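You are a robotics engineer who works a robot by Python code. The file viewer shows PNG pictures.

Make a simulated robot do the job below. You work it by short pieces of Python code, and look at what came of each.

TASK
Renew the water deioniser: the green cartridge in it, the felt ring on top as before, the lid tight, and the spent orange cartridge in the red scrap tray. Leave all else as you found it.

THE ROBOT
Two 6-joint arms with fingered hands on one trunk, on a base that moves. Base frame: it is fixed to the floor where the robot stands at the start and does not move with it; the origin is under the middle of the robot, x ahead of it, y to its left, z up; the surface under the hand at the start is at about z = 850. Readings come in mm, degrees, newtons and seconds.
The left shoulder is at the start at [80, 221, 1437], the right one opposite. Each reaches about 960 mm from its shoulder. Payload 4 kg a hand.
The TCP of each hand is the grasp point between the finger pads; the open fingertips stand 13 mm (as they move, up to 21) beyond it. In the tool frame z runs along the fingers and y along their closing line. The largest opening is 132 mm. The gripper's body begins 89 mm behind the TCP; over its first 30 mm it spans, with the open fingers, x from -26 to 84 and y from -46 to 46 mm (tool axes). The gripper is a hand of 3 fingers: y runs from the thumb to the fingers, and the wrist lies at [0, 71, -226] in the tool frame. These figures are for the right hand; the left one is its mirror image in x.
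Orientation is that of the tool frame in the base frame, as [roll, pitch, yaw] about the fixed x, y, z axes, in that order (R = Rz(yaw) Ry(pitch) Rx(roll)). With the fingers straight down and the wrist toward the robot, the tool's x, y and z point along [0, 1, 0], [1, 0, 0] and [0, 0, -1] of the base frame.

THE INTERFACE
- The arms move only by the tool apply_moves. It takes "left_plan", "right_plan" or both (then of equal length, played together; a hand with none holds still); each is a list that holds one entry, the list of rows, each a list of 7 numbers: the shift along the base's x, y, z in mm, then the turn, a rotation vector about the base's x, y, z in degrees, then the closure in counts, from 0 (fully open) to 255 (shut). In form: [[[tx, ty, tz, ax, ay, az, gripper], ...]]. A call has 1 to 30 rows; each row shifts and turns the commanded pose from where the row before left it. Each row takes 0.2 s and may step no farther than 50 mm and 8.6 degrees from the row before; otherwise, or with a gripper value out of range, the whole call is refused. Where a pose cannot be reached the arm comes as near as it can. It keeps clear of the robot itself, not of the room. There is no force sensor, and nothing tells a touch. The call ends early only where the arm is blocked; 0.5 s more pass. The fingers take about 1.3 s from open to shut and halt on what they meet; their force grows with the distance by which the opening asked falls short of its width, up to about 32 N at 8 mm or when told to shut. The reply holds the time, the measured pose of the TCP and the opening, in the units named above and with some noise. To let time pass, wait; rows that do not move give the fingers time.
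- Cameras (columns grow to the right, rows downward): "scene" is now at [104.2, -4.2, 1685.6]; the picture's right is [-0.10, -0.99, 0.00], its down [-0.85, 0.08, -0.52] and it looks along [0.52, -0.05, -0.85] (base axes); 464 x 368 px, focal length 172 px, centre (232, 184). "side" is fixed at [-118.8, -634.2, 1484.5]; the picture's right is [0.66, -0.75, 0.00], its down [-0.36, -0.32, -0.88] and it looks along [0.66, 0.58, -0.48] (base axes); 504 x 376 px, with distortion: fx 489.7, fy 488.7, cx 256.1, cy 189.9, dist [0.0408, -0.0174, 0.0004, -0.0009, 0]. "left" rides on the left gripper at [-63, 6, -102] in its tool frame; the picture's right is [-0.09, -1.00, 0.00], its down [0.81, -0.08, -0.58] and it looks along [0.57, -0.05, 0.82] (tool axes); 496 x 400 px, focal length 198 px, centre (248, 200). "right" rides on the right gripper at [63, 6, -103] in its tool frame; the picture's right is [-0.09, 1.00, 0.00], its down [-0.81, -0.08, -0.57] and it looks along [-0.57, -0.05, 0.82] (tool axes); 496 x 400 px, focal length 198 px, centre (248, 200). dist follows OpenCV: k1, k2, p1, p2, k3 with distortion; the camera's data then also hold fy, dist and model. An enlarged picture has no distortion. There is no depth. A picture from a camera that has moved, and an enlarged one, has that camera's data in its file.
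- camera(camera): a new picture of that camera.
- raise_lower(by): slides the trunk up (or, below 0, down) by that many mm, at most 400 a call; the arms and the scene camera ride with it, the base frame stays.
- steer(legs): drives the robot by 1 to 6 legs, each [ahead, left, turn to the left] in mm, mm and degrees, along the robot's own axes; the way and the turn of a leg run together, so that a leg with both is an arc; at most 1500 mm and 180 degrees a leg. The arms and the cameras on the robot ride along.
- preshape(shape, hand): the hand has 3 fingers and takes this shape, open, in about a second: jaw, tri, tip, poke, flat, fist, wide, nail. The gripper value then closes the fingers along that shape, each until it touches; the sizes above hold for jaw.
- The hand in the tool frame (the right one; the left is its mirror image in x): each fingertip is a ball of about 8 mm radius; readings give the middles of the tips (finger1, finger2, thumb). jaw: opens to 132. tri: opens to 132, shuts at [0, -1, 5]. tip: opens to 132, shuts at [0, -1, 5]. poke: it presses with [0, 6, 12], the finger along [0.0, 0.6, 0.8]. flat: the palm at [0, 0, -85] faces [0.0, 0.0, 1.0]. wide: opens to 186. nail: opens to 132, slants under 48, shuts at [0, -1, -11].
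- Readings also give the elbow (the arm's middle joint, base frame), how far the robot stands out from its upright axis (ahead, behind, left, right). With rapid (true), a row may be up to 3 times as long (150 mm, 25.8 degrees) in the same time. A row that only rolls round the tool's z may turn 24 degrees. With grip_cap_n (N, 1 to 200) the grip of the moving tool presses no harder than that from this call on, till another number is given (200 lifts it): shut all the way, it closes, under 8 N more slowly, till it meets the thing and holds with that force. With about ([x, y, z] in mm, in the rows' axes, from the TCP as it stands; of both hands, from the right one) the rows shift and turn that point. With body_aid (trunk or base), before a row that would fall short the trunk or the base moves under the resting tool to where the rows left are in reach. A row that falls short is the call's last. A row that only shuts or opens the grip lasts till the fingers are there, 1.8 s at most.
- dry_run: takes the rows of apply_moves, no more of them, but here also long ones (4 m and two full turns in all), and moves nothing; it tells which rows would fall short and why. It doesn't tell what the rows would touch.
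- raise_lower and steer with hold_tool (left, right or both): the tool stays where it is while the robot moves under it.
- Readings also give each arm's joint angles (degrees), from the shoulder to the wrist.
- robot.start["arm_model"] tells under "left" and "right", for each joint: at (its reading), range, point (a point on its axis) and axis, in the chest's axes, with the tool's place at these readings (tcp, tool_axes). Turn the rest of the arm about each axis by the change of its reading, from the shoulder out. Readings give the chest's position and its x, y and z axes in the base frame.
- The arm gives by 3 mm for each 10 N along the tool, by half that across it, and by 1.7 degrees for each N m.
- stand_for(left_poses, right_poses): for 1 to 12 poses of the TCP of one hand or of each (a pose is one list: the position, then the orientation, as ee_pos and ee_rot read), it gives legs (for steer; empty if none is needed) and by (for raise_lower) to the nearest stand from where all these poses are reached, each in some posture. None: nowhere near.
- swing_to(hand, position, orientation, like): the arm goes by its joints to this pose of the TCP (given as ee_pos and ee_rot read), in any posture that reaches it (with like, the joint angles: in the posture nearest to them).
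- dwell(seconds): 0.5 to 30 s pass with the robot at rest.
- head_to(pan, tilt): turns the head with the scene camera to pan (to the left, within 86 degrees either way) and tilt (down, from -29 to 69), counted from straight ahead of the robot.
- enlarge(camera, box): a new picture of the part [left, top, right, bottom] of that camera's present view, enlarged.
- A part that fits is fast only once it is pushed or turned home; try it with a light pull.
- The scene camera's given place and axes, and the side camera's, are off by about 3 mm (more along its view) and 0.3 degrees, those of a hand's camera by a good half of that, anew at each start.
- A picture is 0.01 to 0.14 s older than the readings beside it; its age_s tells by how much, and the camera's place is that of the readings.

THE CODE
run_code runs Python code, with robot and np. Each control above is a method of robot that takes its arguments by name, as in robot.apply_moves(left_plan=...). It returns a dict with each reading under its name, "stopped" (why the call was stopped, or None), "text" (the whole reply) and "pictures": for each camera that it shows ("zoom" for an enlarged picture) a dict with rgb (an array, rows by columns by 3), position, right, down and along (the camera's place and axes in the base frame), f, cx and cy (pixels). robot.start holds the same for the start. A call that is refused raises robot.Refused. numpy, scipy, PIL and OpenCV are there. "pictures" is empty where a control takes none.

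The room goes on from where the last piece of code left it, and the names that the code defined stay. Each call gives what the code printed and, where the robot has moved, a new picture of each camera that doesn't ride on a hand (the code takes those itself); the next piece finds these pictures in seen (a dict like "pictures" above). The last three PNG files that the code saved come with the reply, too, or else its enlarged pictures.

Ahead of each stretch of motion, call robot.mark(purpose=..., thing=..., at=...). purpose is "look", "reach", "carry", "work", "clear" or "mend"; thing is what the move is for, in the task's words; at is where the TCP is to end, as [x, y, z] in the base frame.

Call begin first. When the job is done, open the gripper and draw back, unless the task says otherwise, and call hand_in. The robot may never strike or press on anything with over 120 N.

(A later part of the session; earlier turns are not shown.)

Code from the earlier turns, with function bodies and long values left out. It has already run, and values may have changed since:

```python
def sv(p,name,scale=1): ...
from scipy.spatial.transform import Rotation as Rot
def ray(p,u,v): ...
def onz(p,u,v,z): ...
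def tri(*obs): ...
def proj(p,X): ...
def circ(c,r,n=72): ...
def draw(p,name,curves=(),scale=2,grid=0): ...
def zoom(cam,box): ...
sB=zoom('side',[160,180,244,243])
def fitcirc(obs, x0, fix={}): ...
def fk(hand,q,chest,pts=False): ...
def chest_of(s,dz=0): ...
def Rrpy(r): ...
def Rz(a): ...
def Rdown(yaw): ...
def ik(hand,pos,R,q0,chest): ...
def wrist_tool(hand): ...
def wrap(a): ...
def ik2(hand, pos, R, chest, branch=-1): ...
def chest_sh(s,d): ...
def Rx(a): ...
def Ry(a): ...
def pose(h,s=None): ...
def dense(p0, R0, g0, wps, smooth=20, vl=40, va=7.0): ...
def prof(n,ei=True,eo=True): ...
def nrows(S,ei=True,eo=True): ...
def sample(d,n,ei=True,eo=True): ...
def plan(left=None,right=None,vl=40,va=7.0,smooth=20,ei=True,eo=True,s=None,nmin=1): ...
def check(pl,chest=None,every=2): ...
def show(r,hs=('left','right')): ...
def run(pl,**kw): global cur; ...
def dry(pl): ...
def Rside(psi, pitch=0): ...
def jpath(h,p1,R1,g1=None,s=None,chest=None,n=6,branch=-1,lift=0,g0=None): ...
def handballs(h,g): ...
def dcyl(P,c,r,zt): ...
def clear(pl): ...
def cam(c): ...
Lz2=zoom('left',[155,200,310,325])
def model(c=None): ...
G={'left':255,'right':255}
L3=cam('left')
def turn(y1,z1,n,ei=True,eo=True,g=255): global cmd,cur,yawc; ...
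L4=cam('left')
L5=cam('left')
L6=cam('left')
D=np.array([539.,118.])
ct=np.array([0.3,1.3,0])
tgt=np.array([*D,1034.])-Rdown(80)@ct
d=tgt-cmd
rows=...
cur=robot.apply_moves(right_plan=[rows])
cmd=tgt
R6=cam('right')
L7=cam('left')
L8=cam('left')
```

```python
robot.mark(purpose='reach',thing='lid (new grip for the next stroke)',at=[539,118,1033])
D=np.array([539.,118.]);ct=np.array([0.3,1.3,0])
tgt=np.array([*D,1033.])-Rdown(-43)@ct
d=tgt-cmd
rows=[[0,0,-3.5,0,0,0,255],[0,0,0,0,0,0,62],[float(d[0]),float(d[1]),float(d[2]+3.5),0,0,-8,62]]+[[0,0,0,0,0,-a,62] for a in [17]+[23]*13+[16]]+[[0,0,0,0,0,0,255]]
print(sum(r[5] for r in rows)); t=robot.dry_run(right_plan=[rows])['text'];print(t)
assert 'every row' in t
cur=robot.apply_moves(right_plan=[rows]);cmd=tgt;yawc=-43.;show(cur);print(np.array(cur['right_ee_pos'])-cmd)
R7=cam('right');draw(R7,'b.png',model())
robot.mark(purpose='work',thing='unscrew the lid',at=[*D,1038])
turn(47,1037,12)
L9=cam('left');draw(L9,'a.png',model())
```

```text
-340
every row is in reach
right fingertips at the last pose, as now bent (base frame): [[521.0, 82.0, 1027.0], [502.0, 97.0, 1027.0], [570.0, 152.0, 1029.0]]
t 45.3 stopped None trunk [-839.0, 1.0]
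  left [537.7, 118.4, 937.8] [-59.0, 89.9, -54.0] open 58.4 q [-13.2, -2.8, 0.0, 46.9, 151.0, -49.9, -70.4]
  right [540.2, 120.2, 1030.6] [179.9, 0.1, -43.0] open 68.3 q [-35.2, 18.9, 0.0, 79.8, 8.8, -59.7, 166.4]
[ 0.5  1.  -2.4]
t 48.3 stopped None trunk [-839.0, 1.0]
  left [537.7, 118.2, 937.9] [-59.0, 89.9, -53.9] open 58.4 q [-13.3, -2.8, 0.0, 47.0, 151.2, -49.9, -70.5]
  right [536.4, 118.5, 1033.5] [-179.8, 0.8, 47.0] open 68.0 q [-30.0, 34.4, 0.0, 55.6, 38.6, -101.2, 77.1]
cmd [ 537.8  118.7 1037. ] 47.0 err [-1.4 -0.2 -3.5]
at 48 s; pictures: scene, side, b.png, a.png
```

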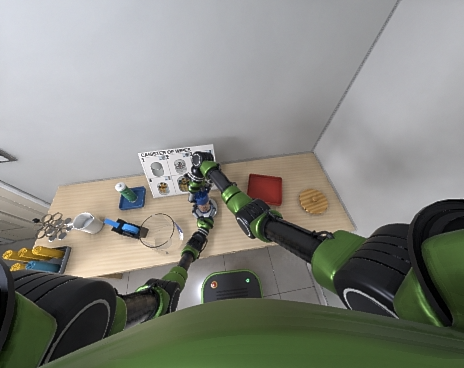

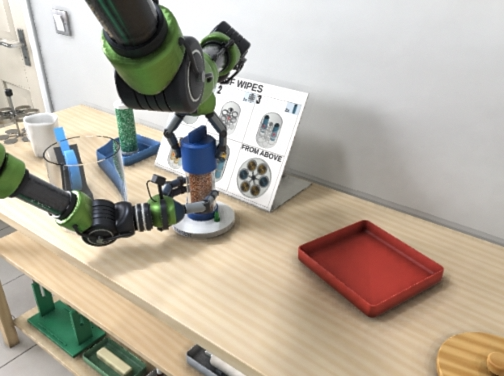

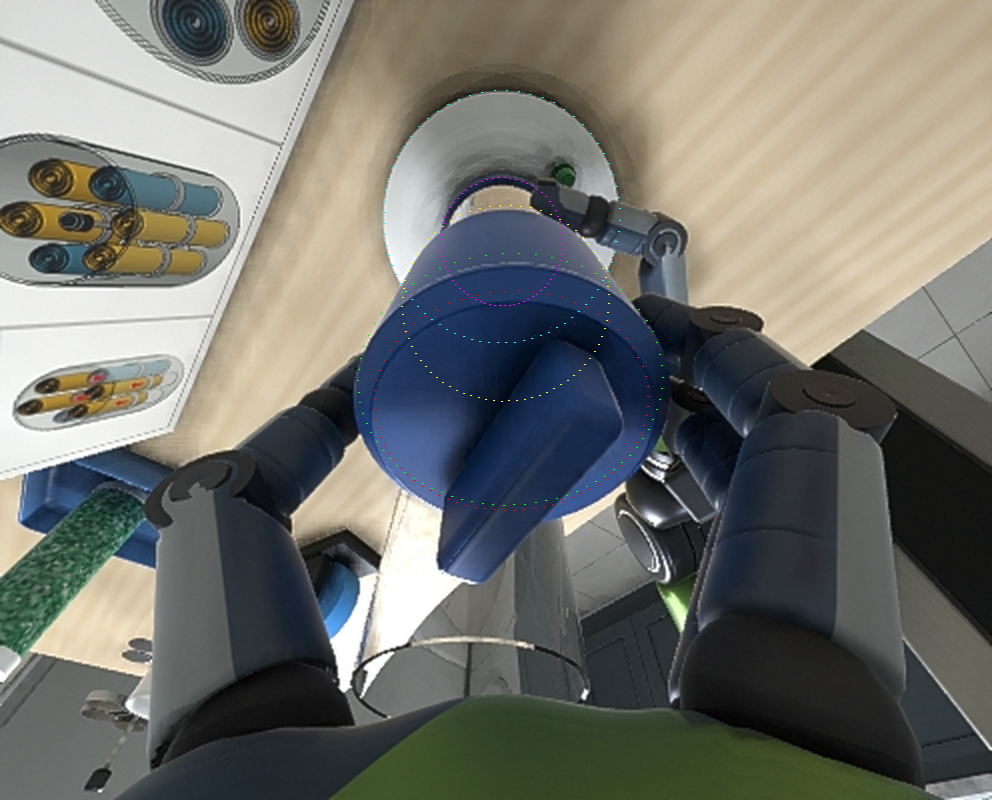

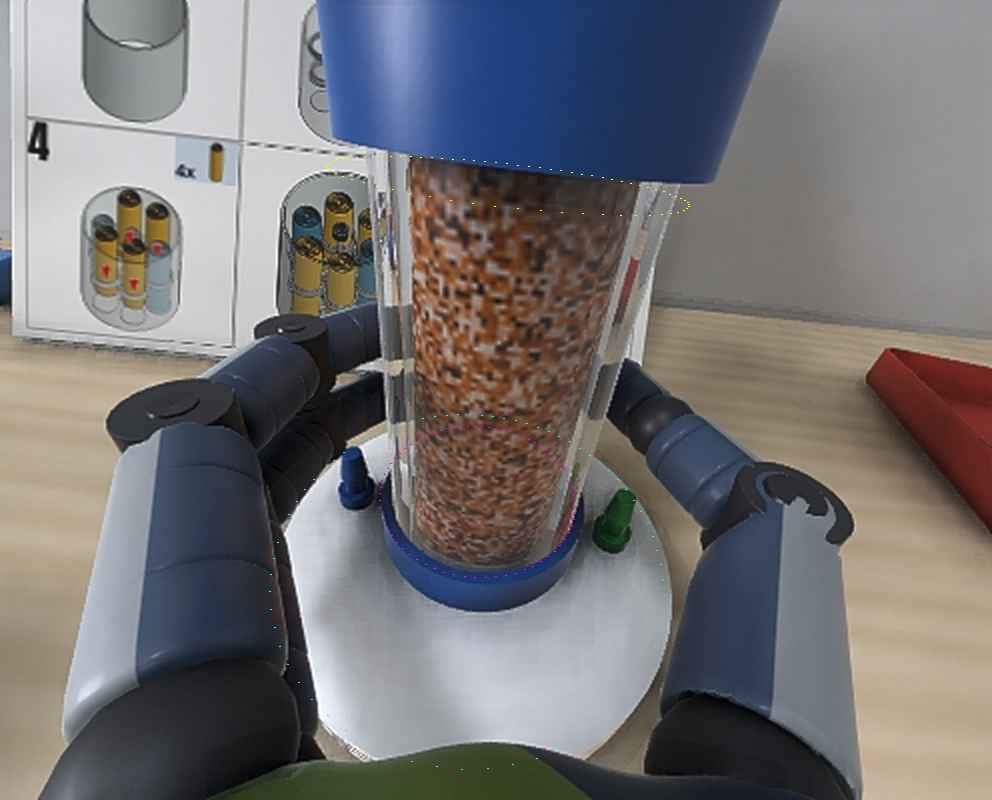

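```python
turn(200,1039,20)
L10=cam('left');draw(L10,'a.png',model())
```

```text
t 52.8 stopped None trunk [-839.0, 1.0]
  left [537.8, 118.2, 937.8] [-59.0, 89.9, -53.9] open 58.9 q [-13.4, -3.0, 0.0, 47.2, 151.3, -49.8, -70.6]
  right [541.4, 116.7, 1035.1] [-180.0, -0.1, -160.3] open 67.2 q [-42.9, 35.7, 0.0, 53.7, -37.6, -104.1, -71.3]
cmd [ 539.7  116.9 1039. ] 200.0 err [ 1.7 -0.2 -3.9]
at 53 s; pictures: scene, side, a.png
```

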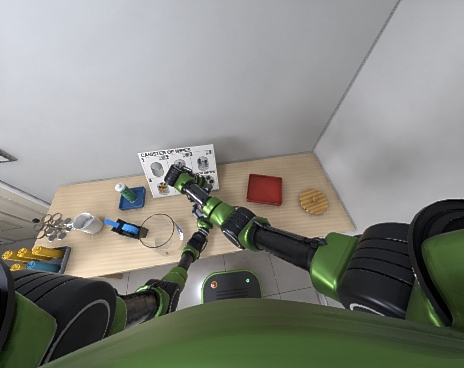

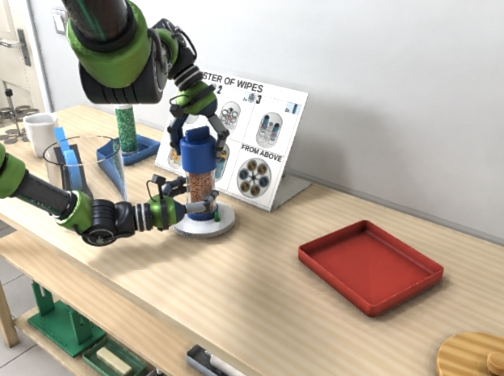

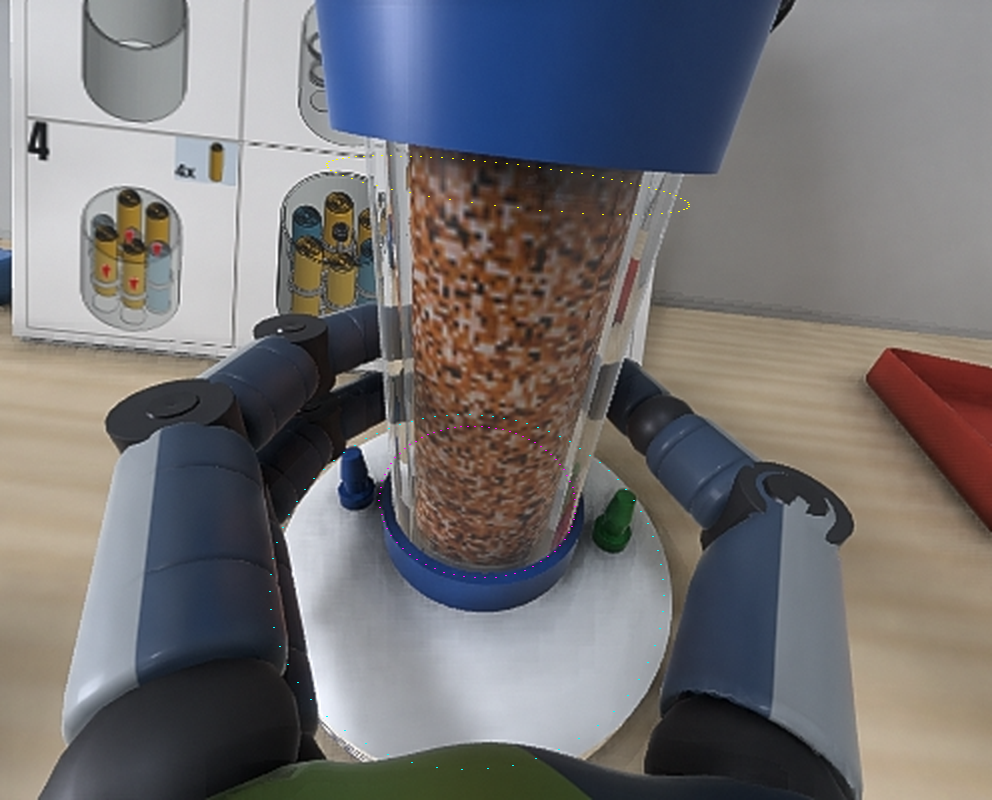

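```python
turn(297,1043,13)
L11=cam('left');draw(L11,'a.png',model())
def lidedge(p,cols=(230,250,270,290)):
    a=np.asarray(p['rgb']).astype(float);out=[]
    for c in cols:
        b=(a[:130,c-3:c+4,2]-a[:130,c-3:c+4,0]).mean(1)
        i=np.where(b>15)[0].max(); out.append(i+(b[i]-15)/(b[i]-b[i+1]))
    return round(float(np.mean(out)),2)
for n,p in zip((0,85,339,339,474,556,646,799,896),(L3,L4,L5,L6,L7,L8,L9,L10,L11)): print(n,lidedge(p))
```

```text
t 56.0 stopped None trunk [-839.0, 1.0]
  left [537.8, 118.3, 937.7] [-59.0, 89.9, -53.9] open 58.7 q [-13.4, -2.9, 0.0, 47.2, 151.3, -49.8, -70.6]
  right [539.6, 118.5, 1035.4] [179.7, 0.5, -63.3] open 67.5 q [-37.7, 18.6, 0.0, 81.1, -7.7, -60.4, -167.5]
cmd [ 540.   118.9 1043. ] 297.0 err [-0.4 -0.4 -7.6]
0 107.25
85 104.51
339 96.2
339 96.06
474 91.7
556 88.71
646 85.52
799 79.89
896 76.21
at 56 s; pictures: scene, side, a.png
```

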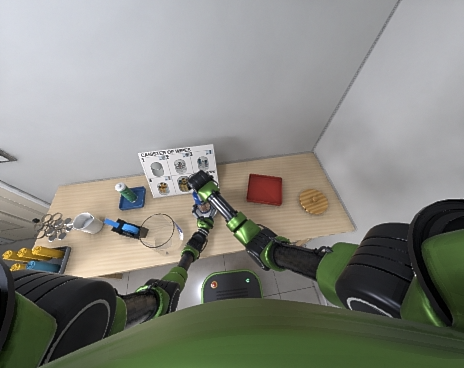

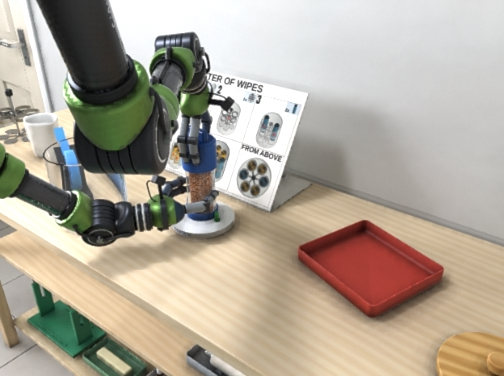

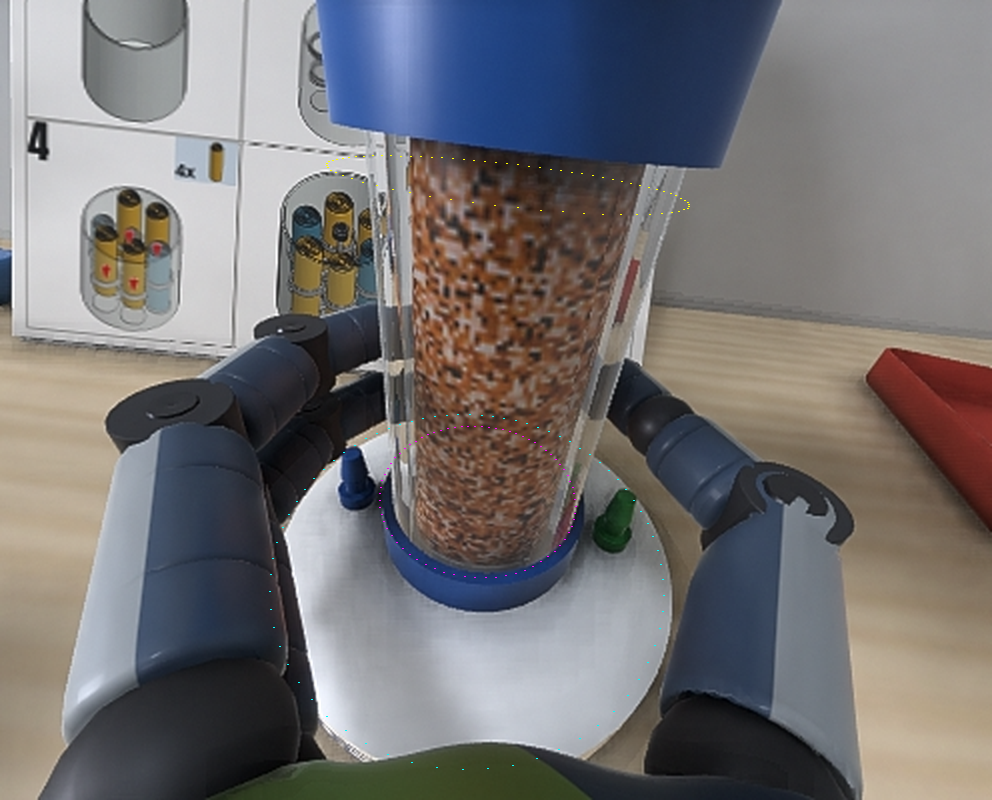

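```python
robot.mark(purpose='reach',thing='lid (new grip for the next stroke)',at=[539,118,1035])
tgt=np.array([*D,1035.])-Rdown(75)@ct
d=tgt-cmd
rows=[[0,0,-6,0,0,0,255],[0,0,0,0,0,0,62],[float(d[0]),float(d[1]),float(d[2]+6),0,0,-8,62]]+[[0,0,0,0,0,-a,62] for a in [16]+[23]*8+[14]]+[[0,0,0,0,0,0,255]]
print(sum(r[5] for r in rows)); t=robot.dry_run(right_plan=[rows])['text'];print(t)
assert 'every row' in t
cur=robot.apply_moves(right_plan=[rows]);cmd=tgt;yawc=75.;show(cur);print(np.array(cur['right_ee_pos'])-cmd)
R8=cam('right');draw(R8,'b.png',model());print(lidedge(cam('left')))
robot.mark(purpose='work',thing='unscrew the lid',at=[*D,1040])
turn(200,1039.5,16)
L12=cam('left');draw(L12,'a.png',model());print(lidedge(L12))
```

```text
-222
every row is in reach
right fingertips at the last pose, as now bent (base frame): [[584.0, 120.0, 1029.0], [577.0, 97.0, 1029.0], [498.0, 130.0, 1031.0]]
t 61.8 stopped None trunk [-839.0, 1.0]
  left [537.7, 118.3, 937.8] [-59.0, 89.9, -53.9] open 58.7 q [-13.3, -2.8, 0.0, 46.9, 151.2, -49.9, -70.6]
  right [536.5, 119.8, 1033.7] [180.0, 0.4, 75.2] open 67.9 q [-31.6, 41.7, 0.0, 42.9, 29.9, -111.7, 51.0]
[-1.2  1.8 -1.3]
76.54
t 65.5 stopped None trunk [-839.0, 1.0]
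  left [537.7, 118.2, 937.9] [-59.0, 89.9, -53.9] open 58.7 q [-13.3, -2.7, 0.0, 46.9, 151.3, -49.9, -70.6]
  right [537.3, 114.9, 1036.0] [180.0, -0.1, -160.4] open 67.9 q [-43.0, 35.4, 0.0, 54.3, -37.6, -104.5, -71.5]
cmd [ 539.7  116.9 1039.5] 200.0 err [-2.4 -2.  -3.5]
72.18
at 66 s; pictures: scene, side, b.png, a.png
```

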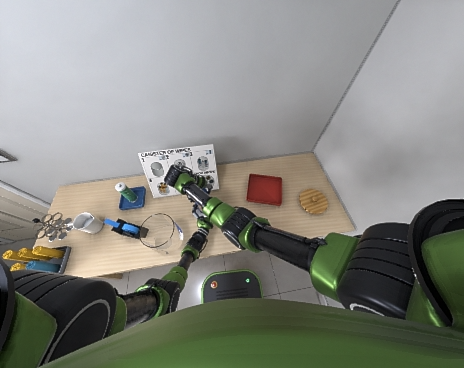

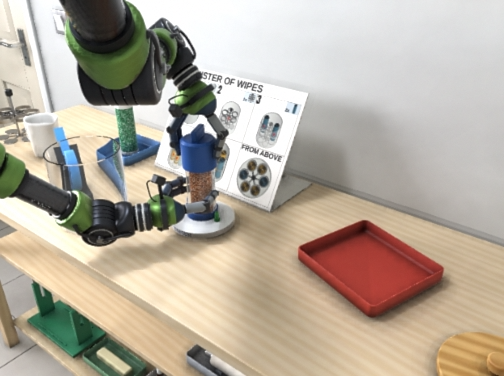

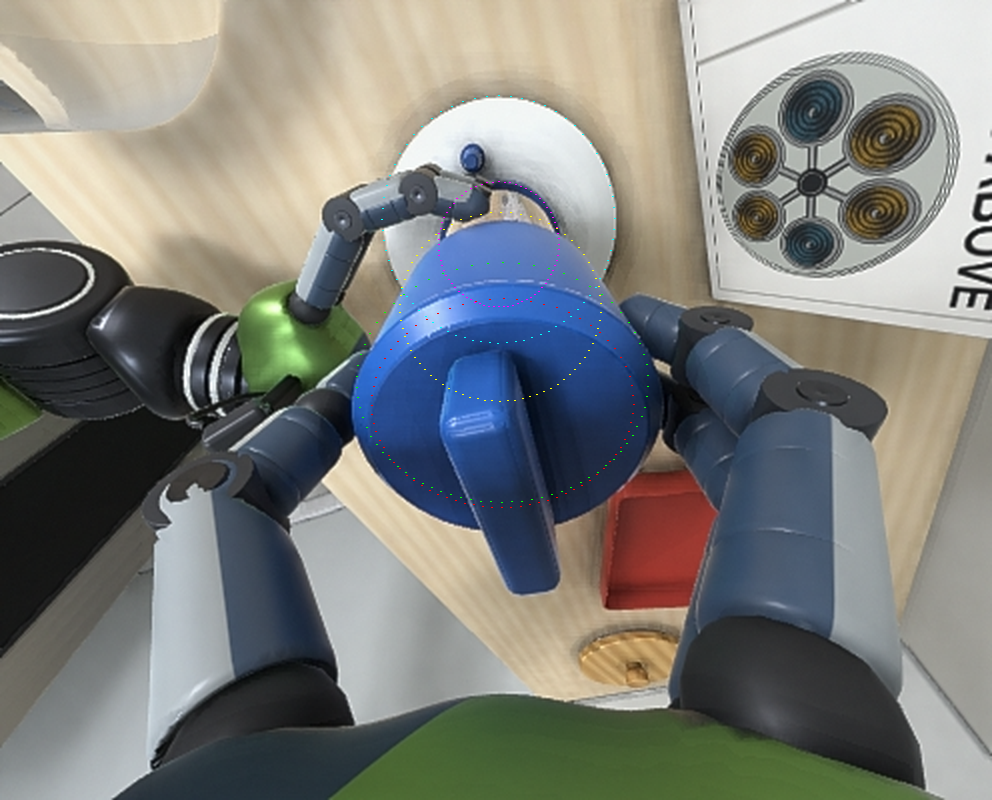

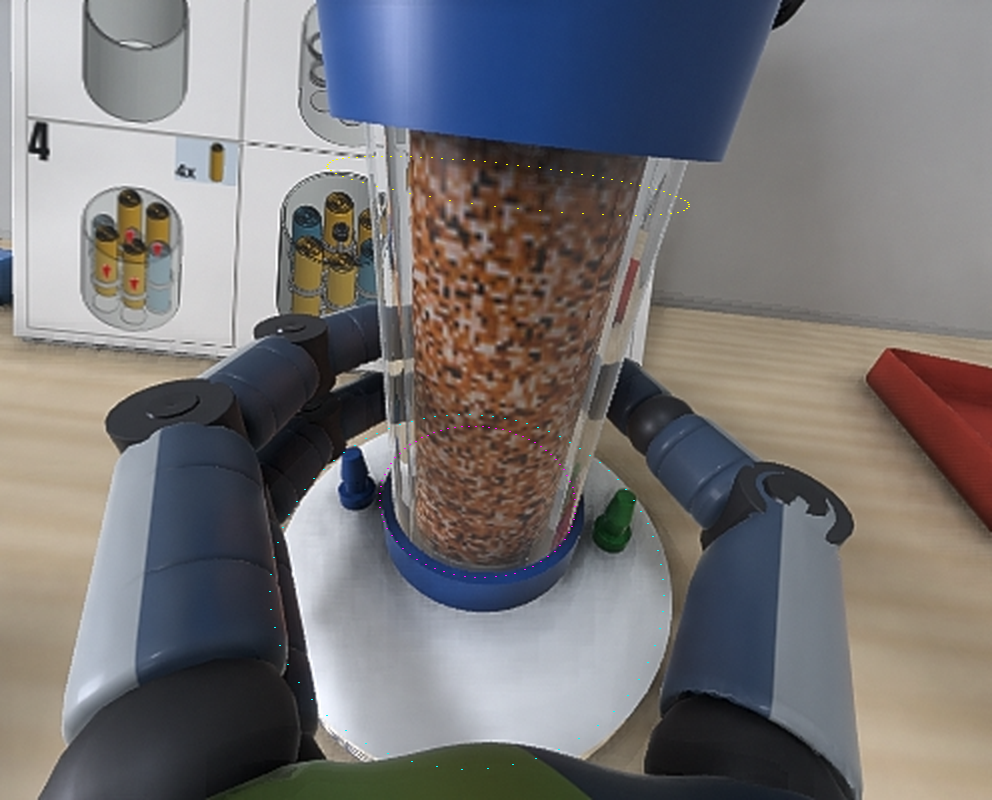

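```python
turn(297,1042,13)
L13=cam('left');draw(L13,'a.png',model());print(lidedge(L13))
```

```text
t 69.3 stopped None trunk [-839.0, 1.0]
  left [537.7, 118.2, 937.8] [-59.0, 89.9, -53.9] open 58.9 q [-13.3, -2.7, 0.0, 46.7, 151.3, -49.9, -70.6]
  right [540.2, 121.2, 1041.8] [-179.9, 0.4, -63.1] open 68.1 q [-37.9, 18.9, 0.0, 81.5, -7.7, -61.0, -167.6]
cmd [ 540.   118.9 1042. ] 297.0 err [ 0.2  2.3 -0.2]
41.63
at 69 s; pictures: scene, side, a.png
```

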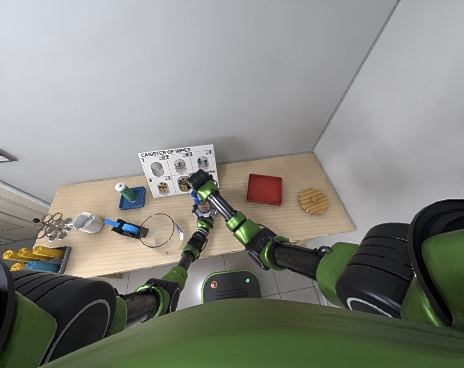

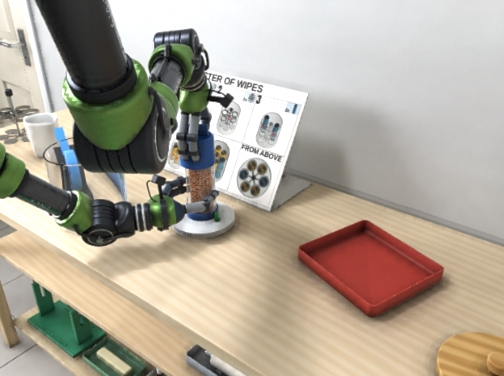

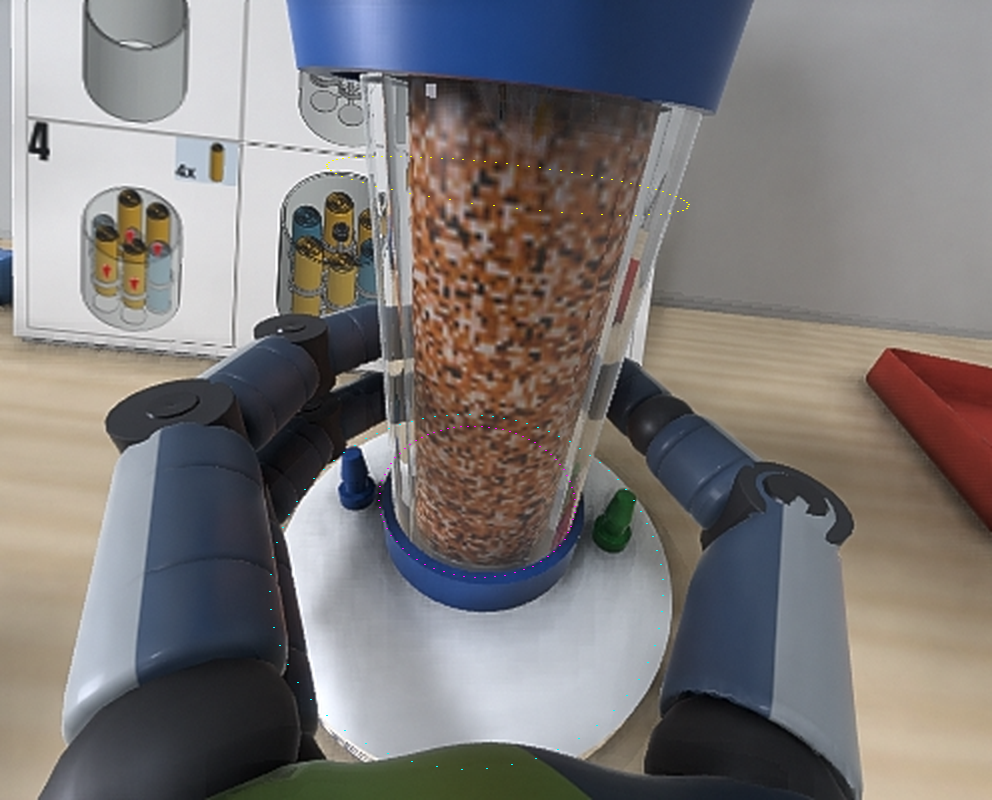

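```python
def hz(p,u,v,c,r,near=True):
    o,d=ray(p,u/2,v/2);a=d[:2]@d[:2];b=2*d[:2]@(o[:2]-c);cc=(o[:2]-c)@(o[:2]-c)-r*r
    t=(-b+(-1 if near else 1)*np.sqrt(b*b-4*a*cc))/(2*a);return o+t*d
print(hz(Lz2,470,727,np.array([538.6,118.3]),75),hz(Lz2,470,752,np.array([538.6,118.3]),75))
print(hz(sB,500,635,np.array([536.3,112.6]),74.5),hz(sB,500,692,np.array([536.3,112.6]),74.5))
LP=np.array([440,-70.])
p,R=pose('right')
wr=[(p+[-0.4,-2.3,6],None,255),(p+[-0.4,-2.3,85],None,255),([500,10,1115],Rdown(285),255),([*LP,1010],Rdown(275),255),([*LP,893],Rdown(275),255)]
pl=plan(right=wr,vl=30,smooth=10);check(pl,every=2);clear(pl);dry(pl)
```

```text
[463.7 115.1 863.4] [463.7 114.7 849.2]
[483.5  60.  871.3] [483.   60.5 858.5]
right 19 rows
   0 [ 540.2  121.2 1041.8] W [ 477.5   87.6 1267.3] [ -37.9   19.5    0.    80.3   -7.7  -60.5 -167.4] 0.0 5
   2 [ 539.8  119.  1062.9] W [ 477.1   85.4 1288.4] [ -37.7   19.6    0.    83.8   -7.4  -64.  -168.2] 0.0 4
   4 [ 539.7  118.6 1112.5] W [ 476.9   85.  1338. ] [ -37.7   21.     0.    90.1   -7.   -71.7 -169.2] 0.0 3
   6 [ 522.9   72.7 1121.8] W [ 457.4   45.5 1347.4] [ -35.3   15.7    0.    99.5   -8.7  -76.2 -167.4] 0.0 5
   8 [ 503.4   19.9 1115.5] W [ 435.5    0.1 1341.2] [ -32.     9.1    0.   107.3  -10.4  -77.9 -165.4] 0.0 7
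   10 [ 480.2  -16.4 1080.4] W [ 411.   -30.7 1306. ] [ -30.     2.1    0.   109.8  -12.1  -73.8 -162.3] 0.0 10
   12 [ 456.8  -47.7 1039.3] W [ 386.7  -57.3 1264.9] [ -28.2   -4.4    0.   109.9  -14.   -68.1 -158.7] 0.0 13
   14 [440.1 -69.9 992.2] W [ 369.6  -76.1 1217.8] [ -26.7   -8.7    0.   106.3  -15.8  -60.7 -155.1] 0.0 17
   16 [440.  -70.  935.5] W [ 369.5  -76.2 1161.1] [ -26.7   -8.2    0.    96.4  -17.7  -51.7 -151.8] 0.0 20
   18 [440.  -70.  900.1] W [ 369.5  -76.2 1125.7] [ -26.7   -7.2    0.    89.3  -19.3  -46.  -149.3] 0.0 23
   19 [440. -70. 893.] W [ 369.5  -76.2 1118.6] [ -26.7   -6.9    0.    87.8  -19.7  -44.9 -148.8] 0.0 23
right {'deion': (-37, 1), 'glass': (154, 0), 'green': (398, 0), 'table': (30, 19), 'sign': (186, 0)}
hands 67 0
every row is in reach
right fingertips at the last pose, as now bent (base frame): [[400.0, -87.0, 887.0], [396.0, -63.0, 887.0], [482.0, -67.0, 889.0]]
at 69 s; pictures: scene, side
```

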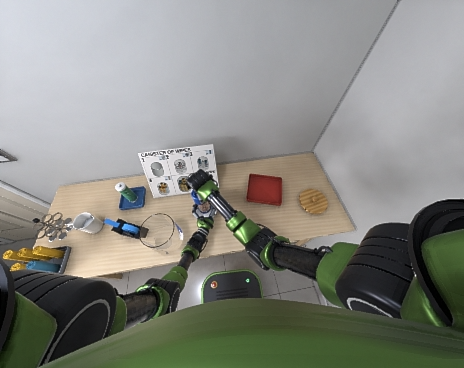

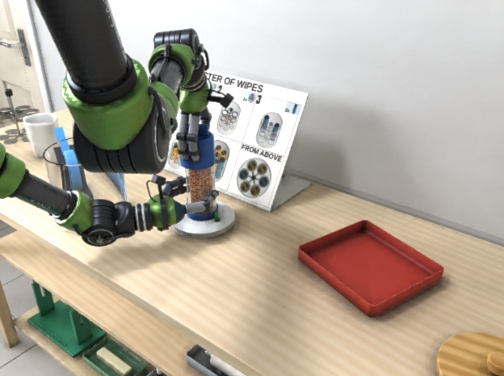

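```python
TZ=850.5
robot.mark(purpose='carry',thing='lid',at=[440,-70,883])
pl=plan(right=[(p+[-0.4,-2.3,6],None,255),(p+[-0.4,-2.3,88],None,255)],vl=20,smooth=3)
run(pl)
tS=zoom('side',[158,112,242,175]);draw(tS,'a.png');L14=cam('left');draw(L14,'b.png')
```

```text
t 71.5 stopped None trunk [-839.0, 1.0]
  right [541.0, 119.0, 1129.6] [-179.8, 0.4, -63.1] open 68.1 q [-37.6, 21.2, 0.0, 92.9, -6.9, -74.5, -169.7]
at 71 s; pictures: scene, side, a.png, b.png
```

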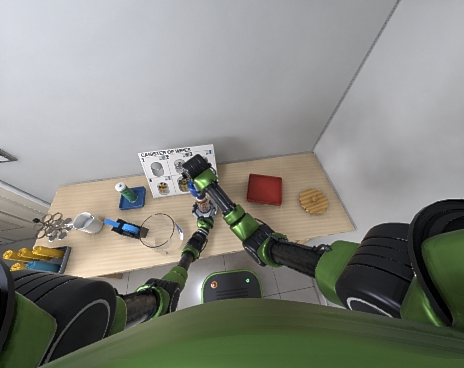

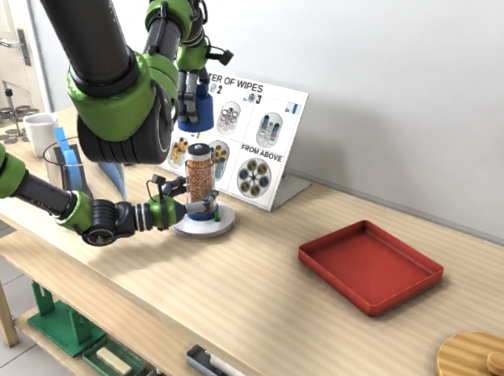

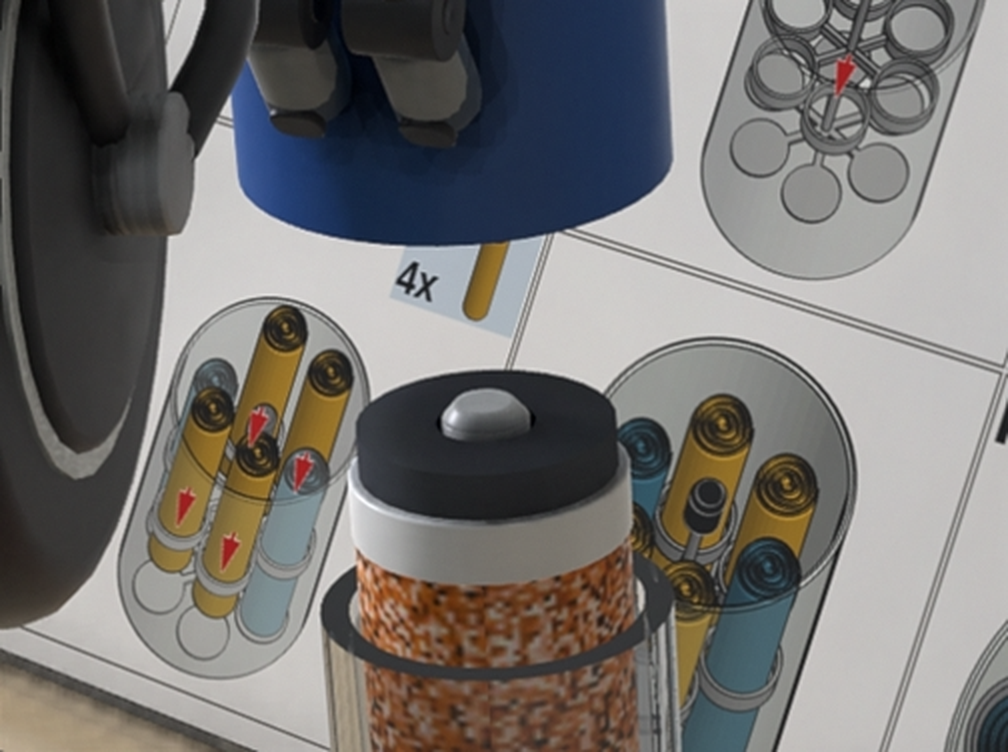

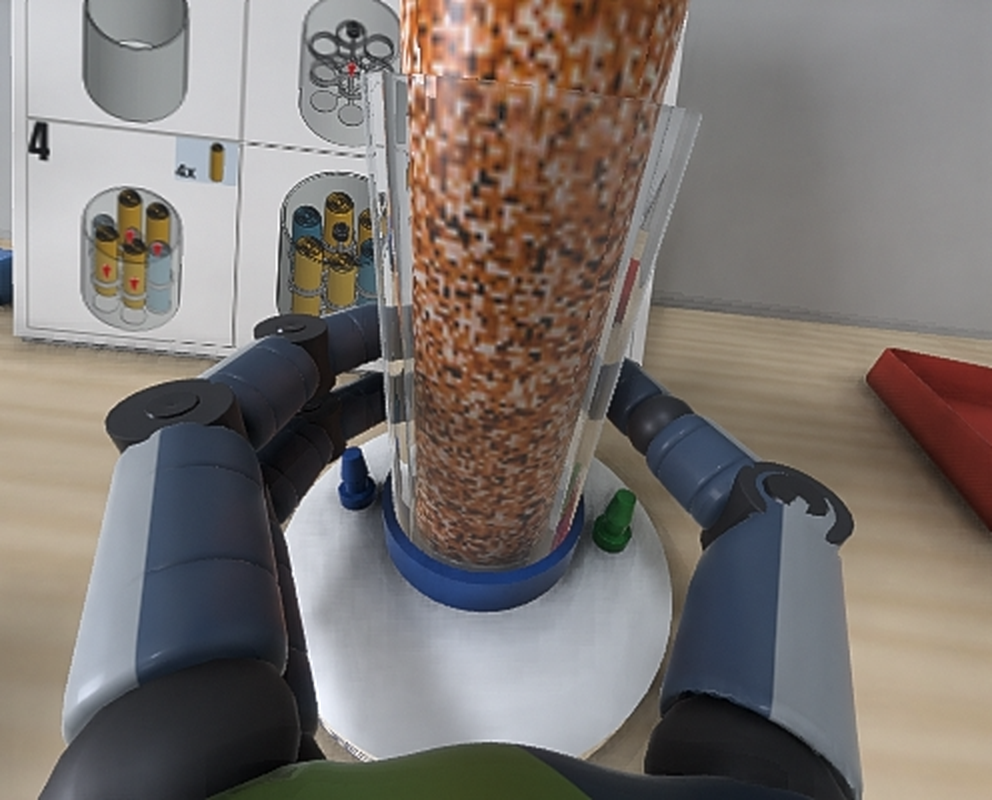

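```python
def silr(p,uL,vL,uR,vR,c):
    # radius and lateral centre offset from silhouette points
    out=[]
    for u,v in ((uL,vL),(uR,vR)):
        o,d=ray(p,u/2,v/2);n=np.array([-d[1],d[0]]);n/=np.linalg.norm(n);out.append(-(c-o[:2])@n)
    return round((out[0]-out[1])/2,2),round((out[0]+out[1])/2,2)
cS=np.array([536.,112.8])
print('ring',silr(tS,357,440,617,440,cS),'cap',silr(tS,350,520,631,510,cS),'tube',silr(tS,321,610,672,595,cS),'tube in',silr(tS,348,610,643,595,cS),'peg',silr(tS,444,420,530,420,cS),'hole',silr(tS,438,424,537,420,cS),'lid',silr(tS,239,185,673,155,cS))
print('ring top',hz(tS,487,474,cS,23.7),'ring bot',hz(tS,490,518,cS,23.7),'cap top',hz(tS,490,523,cS,25.7),'cap bot',hz(tS,494,585,cS,25.7),'rim',hz(tS,500,680,cS,32.2),'peg',hz(tS,486,398,cS,3))
print('lid bottom',hz(tS,455,245,cS+[1,1],39.4))
print('rim from left',hz(L14,530,88,np.array([537.8,118]),32.2))
print(fitcirc([(tS,[(357,425),(487,370),(617,418),(487,474),(400,462),(580,455)])],[536,113,1050,24],fix={2:1050.0}))
```

```text
ring (np.float64(23.72), np.float64(-0.17)) cap (np.float64(25.87), np.float64(0.04)) tube (np.float64(32.58), np.float64(-0.11)) tube in (np.float64(27.4), np.float64(0.11)) peg (np.float64(7.84), np.float64(-0.33)) hole (np.float64(9.04), np.float64(-0.4)) lid (np.float64(38.78), np.float64(2.31))
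ring top [ 520.2   95.2 1047.8] ring bot [ 520.2   95.1 1039.1] cap top [ 518.8   93.7 1039.1] cap bot [ 518.9   93.6 1026.7] rim [ 514.6   88.7 1010.6] peg [ 534.3  110.3 1053.7]
lid bottom [ 508.5   86.6 1098. ]
rim from left [ 505.8  114.9 1005.5]
(array([ 533.2,  108.7, 1050. ,   23.5]), array([ 0.4, -0.1, -0.1,  0.1, -0.4,  0.2]))
at 71 s; pictures: none, as the robot has not moved
```

```python
def handballs(h,g):
    o=max(0,132*(1-g/255))/2+8; m=1 if h=='right' else -1
    B=[]
    for x,sg in ((12,1),(-12,1),(0,-1)):
        B+=[([x,sg*o,5],9),([x,sg*(0.5*o+34),-15],11),([x,sg*(0.2*o+52),-45],14),([x,sg*40,-85],14)]
    B+=[([0,0,-128],42),([0,25,-165],42),([0,71,-226],62),([63*m,6,-103],24)]
    return np.array([b[0] for b in B],float),np.array([b[1] for b in B],float)
D=np.array([538.3,118.])
OBS={'cart':(D,26,1047),'tube':(D,33,1006),'glass':([378.5,324],82,1029),'green':([646,558],26,1030)}
def seq(h,parts,s=None):
    # parts: ('hold',n,g) or (waypoints,n or None,kwargs)
    p,R=pose(h,s);g=G[h];rows=[];P=[p];Q=[Rot.from_matrix(R)]
    for pt in parts:
        if pt[0]=='hold':
            g=g if pt[2] is None else pt[2]
            for i in range(pt[1]): rows.append([0,0,0,0,0,0,int(g)]);P.append(P[-1]);Q.append(Q[-1])
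        else:
            w,n,kw=pt;kw=dict(kw);ei=kw.pop('ei',True);eo=kw.pop('eo',True)
            d=dense(P[-1],Q[-1].as_matrix(),g,w,**kw);n0=nrows(d[3][-1],ei,eo);n=n0 if n is None else n
            if n<n0: print('warning',h,'needs',n0,'rows, has',n)
            r,Pn,Qn=sample(d,n,ei,eo);rows+=r;P+=list(Pn[1:]);Q+=[Qn[i] for i in range(1,len(Pn))];g=r[-1][6]
    return rows,np.array(P),Rot.concatenate(Q)
p,R=pose('right')
R_=seq('right',[([([500,10,1122],Rdown(285),255),([*LP,1010],Rdown(275),255),([*LP,896],Rdown(275),255)],19,dict(vl=35,smooth=20)),([([*LP,886],None,255)],3,dict(vl=6,ei=False))])
L_=seq('left',[('hold',4,40),([([520,117,985],Rside(4,18),40),([515,117,1050],Rside(4,50),60),([*D,1092],Rside(5,90),120)],18,dict(vl=35,va=7,smooth=25))])
pl={'left':L_,'right':R_};check(pl,every=3);clear(pl);dry(pl)
```

```text
left 22 rows
   0 [537.7 118.2 937.8] W [306.7 168.5 937.5] [-12.7  -2.3   0.   46.2 150.5 -50.1 -70. ] 0.0 13
   3 [537.7 118.2 937.8] W [306.7 168.5 937.5] [-12.7  -2.3   0.   46.2 150.5 -50.1 -70. ] 0.0 13
   6 [533.3 117.9 949.6] W [303.2 169.4 967. ] [-12.7  -8.1   0.   59.5 144.1 -40.7 -59.7] 0.0 20
   9 [520.1 117.  990.6] W [ 304.9  172.7 1071.3] [-11.8 -18.2   0.   89.2  92.9 -25.1   3. ] 0.0 48
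   12 [ 516.7  117.  1027.6] W [ 336.8  175.3 1169.5] [ -9.8 -18.    0.  106.2  46.5 -41.8  61.7] 0.0 41
   15 [ 519.1  117.2 1057.2] W [ 391.4  178.9 1246.3] [ -7.4 -10.    0.  112.3  36.4 -67.1  85.7] 0.0 35
   18 [ 529.6  117.6 1076.2] W [ 465.6  183.7 1294.1] [ -5.3   2.3   0.  107.5  37.  -87.9 100.5] 0.0 27
   21 [ 537.4  118.  1090.4] W [ 525.5  187.9 1315.9] [ -4.   11.9   0.   99.3  39.9 -99.5 109.5] 0.0 15
   22 [ 538.3  118.  1092. ] W [ 532.2  188.4 1317.6] [  -3.9   12.9    0.    98.2   40.3 -100.6  110.4] 0.0 14
right 22 rows
   0 [ 541.   119.  1129.6] W [ 477.9   85.2 1355. ] [ -37.7   21.8    0.    91.8   -6.9  -74.1 -169.6] 0.0 2
   3 [ 528.7   86.2 1127.3] W [ 463.7   57.  1352.8] [ -36.    17.6    0.    97.7   -8.2  -76.1 -168.1] 0.0 4
   6 [ 503.5   21.3 1120.1] W [ 435.5    1.3 1345.7] [ -32.1    9.4    0.   107.8  -10.3  -78.6 -165.6] 0.0 6
   9 [ 475.1  -23.2 1075.5] W [ 405.6  -36.6 1301.1] [ -29.7    0.7    0.   110.6  -12.5  -73.3 -161.7] 0.0 10
   12 [ 447.7  -59.7 1022.2] W [ 377.4  -67.5 1247.8] [ -27.5   -6.8    0.   109.5  -14.8  -65.5 -157.2] 0.0 15
   15 [440.  -70.  954.5] W [ 369.5  -76.2 1180.1] [ -26.7   -8.6    0.    99.9  -17.   -54.7 -153. ] 0.0 19
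   18 [440.  -70.  901.8] W [ 369.5  -76.2 1127.5] [ -26.7   -7.3    0.    89.8  -19.2  -46.3 -149.5] 0.0 23
   21 [440. -70. 888.] W [ 369.5  -76.2 1113.6] [ -26.7   -6.7    0.    86.8  -20.   -44.1 -148.3] 0.0 24
   22 [440. -70. 886.] W [ 369.5  -76.2 1111.6] [ -26.7   -6.6    0.    86.4  -20.1  -43.7 -148.2] 0.0 24
left {'cart': (-26, 0), 'tube': (-33, 0), 'glass': (27, 0), 'green': (356, 1), 'table': (25, 4), 'sign': (132, 0)}
right {'cart': (66, 3), 'tube': (107, 3), 'glass': (183, 0), 'green': (405, 0), 'table': (22, 22), 'sign': (198, 22)}
hands 62 10
every row is in reach
left fingertips at the last pose, as now bent (base frame): [[547.0, 154.0, 1087.0], [523.0, 152.0, 1086.0], [542.0, 79.0, 1087.0]]
right fingertips at the last pose, as now bent (base frame): [[399.0, -87.0, 881.0], [394.0, -63.0, 881.0], [481.0, -67.0, 883.0]]
at 71 s; pictures: scene, side
```

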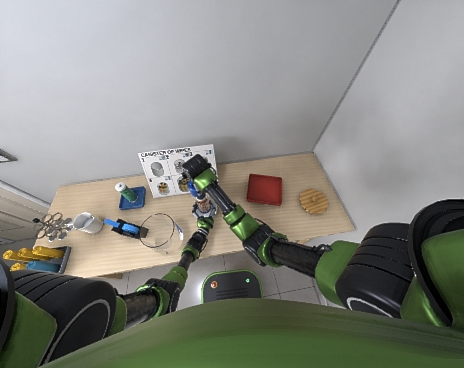

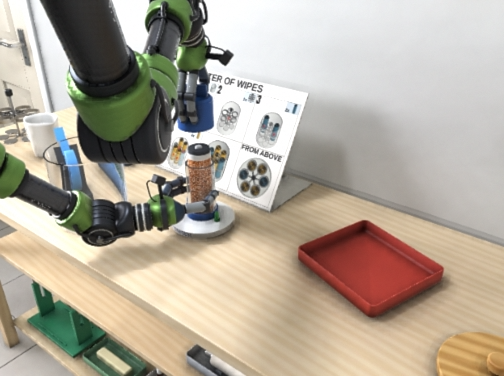

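```python
def sub(pl,a,b=None):
    return {h:(v[0][a:b],v[1][a:(None if b is None else b+1)],v[2][a:(None if b is None else b+1)]) for h,v in pl.items()}
Gs=dict(G);G['left']=40;clear(sub(pl,3));G=Gs
robot.mark(purpose='carry',thing='lid to the table (right hand); left hand to the felt ring',at=[440,-70,886])
run(pl)
L15=cam('left')
def cmodel(c,zt): return [circ([*c,zt+8.7],23.7),circ([*c,zt+8.7],9),circ([*c,zt],25.85),circ([*c,zt+13.7],5)]
draw(L15,'a.png',cmodel(D,1033.8)+[circ([*D,1005.4],32.5),circ([*D,865],75)])
draw(zoom('side',[150,100,330,300]),'b.png')
```

```text
left {'cart': (22, 13), 'tube': (21, 2), 'glass': (27, 0), 'green': (356, 0), 'table': (25, 1), 'sign': (132, 0)}
right {'cart': (66, 0), 'tube': (107, 0), 'glass': (199, 0), 'green': (439, 0), 'table': (22, 19), 'sign': (198, 19)}
hands 62 7
t 76.7 stopped None trunk [-839.0, 1.0]
  left [537.8, 118.0, 1092.3] [-179.8, 0.1, -175.3] open 69.2 q [-4.1, 12.5, 0.0, 99.1, 40.4, -100.7, 110.5]
  right [438.7, -71.8, 886.1] [-180.0, -0.1, -84.9] open 68.1 q [-26.5, -7.2, 0.0, 87.2, -19.8, -43.7, -148.8]
at 77 s; pictures: scene, side, a.png, b.png
```

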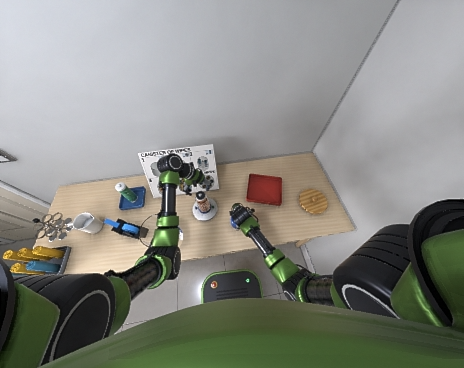

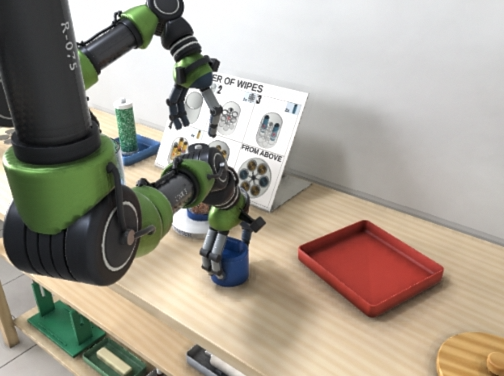

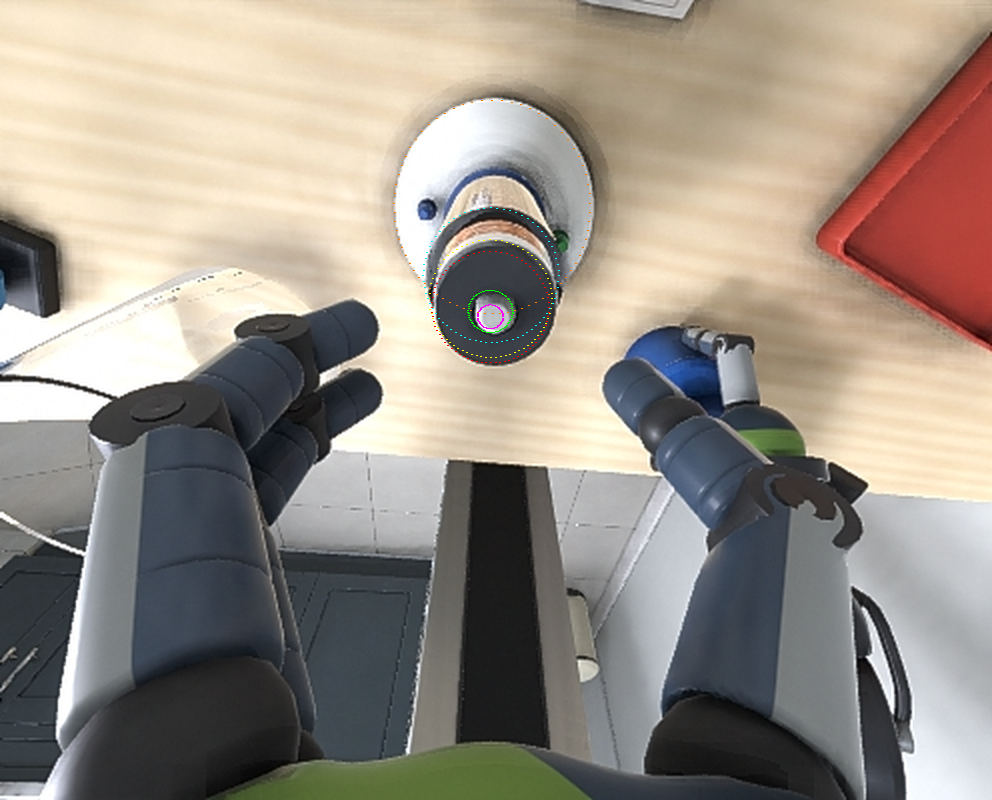

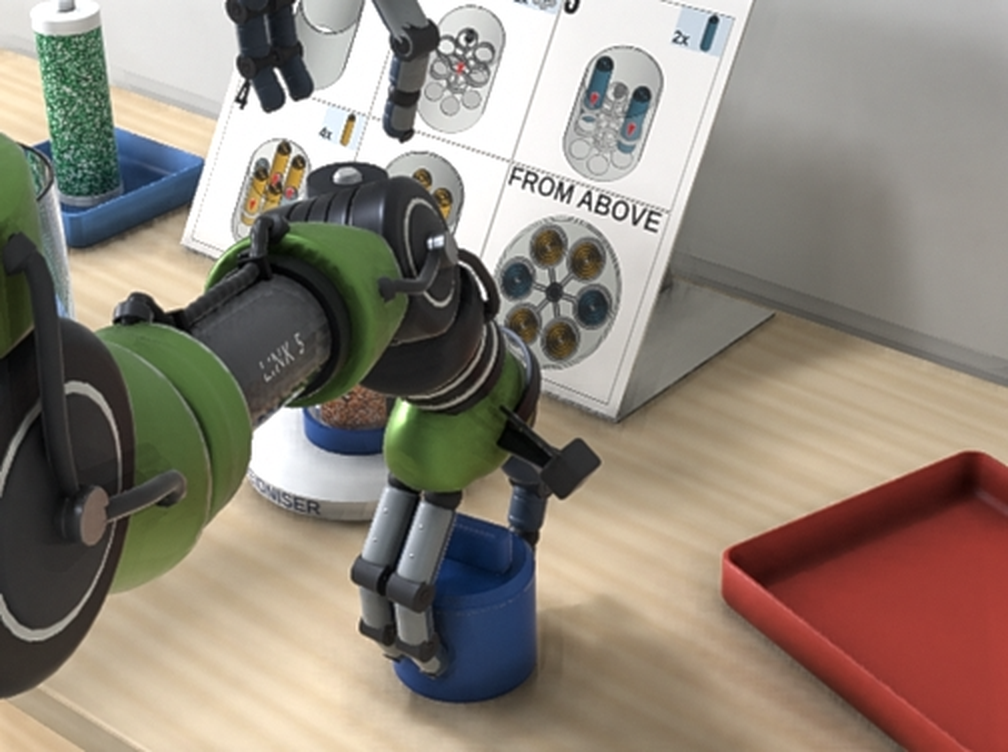

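```python
zl=zoom('side',[190,235,274,298]);draw(zl,'a.png')
zr=zoom('left',[200,95,300,190]);draw(zr,'b.png',cmodel(D,1033.8)+[circ([*D,1005.4],32.5)])
```

```text
at 77 s; pictures: a.png, b.png
```

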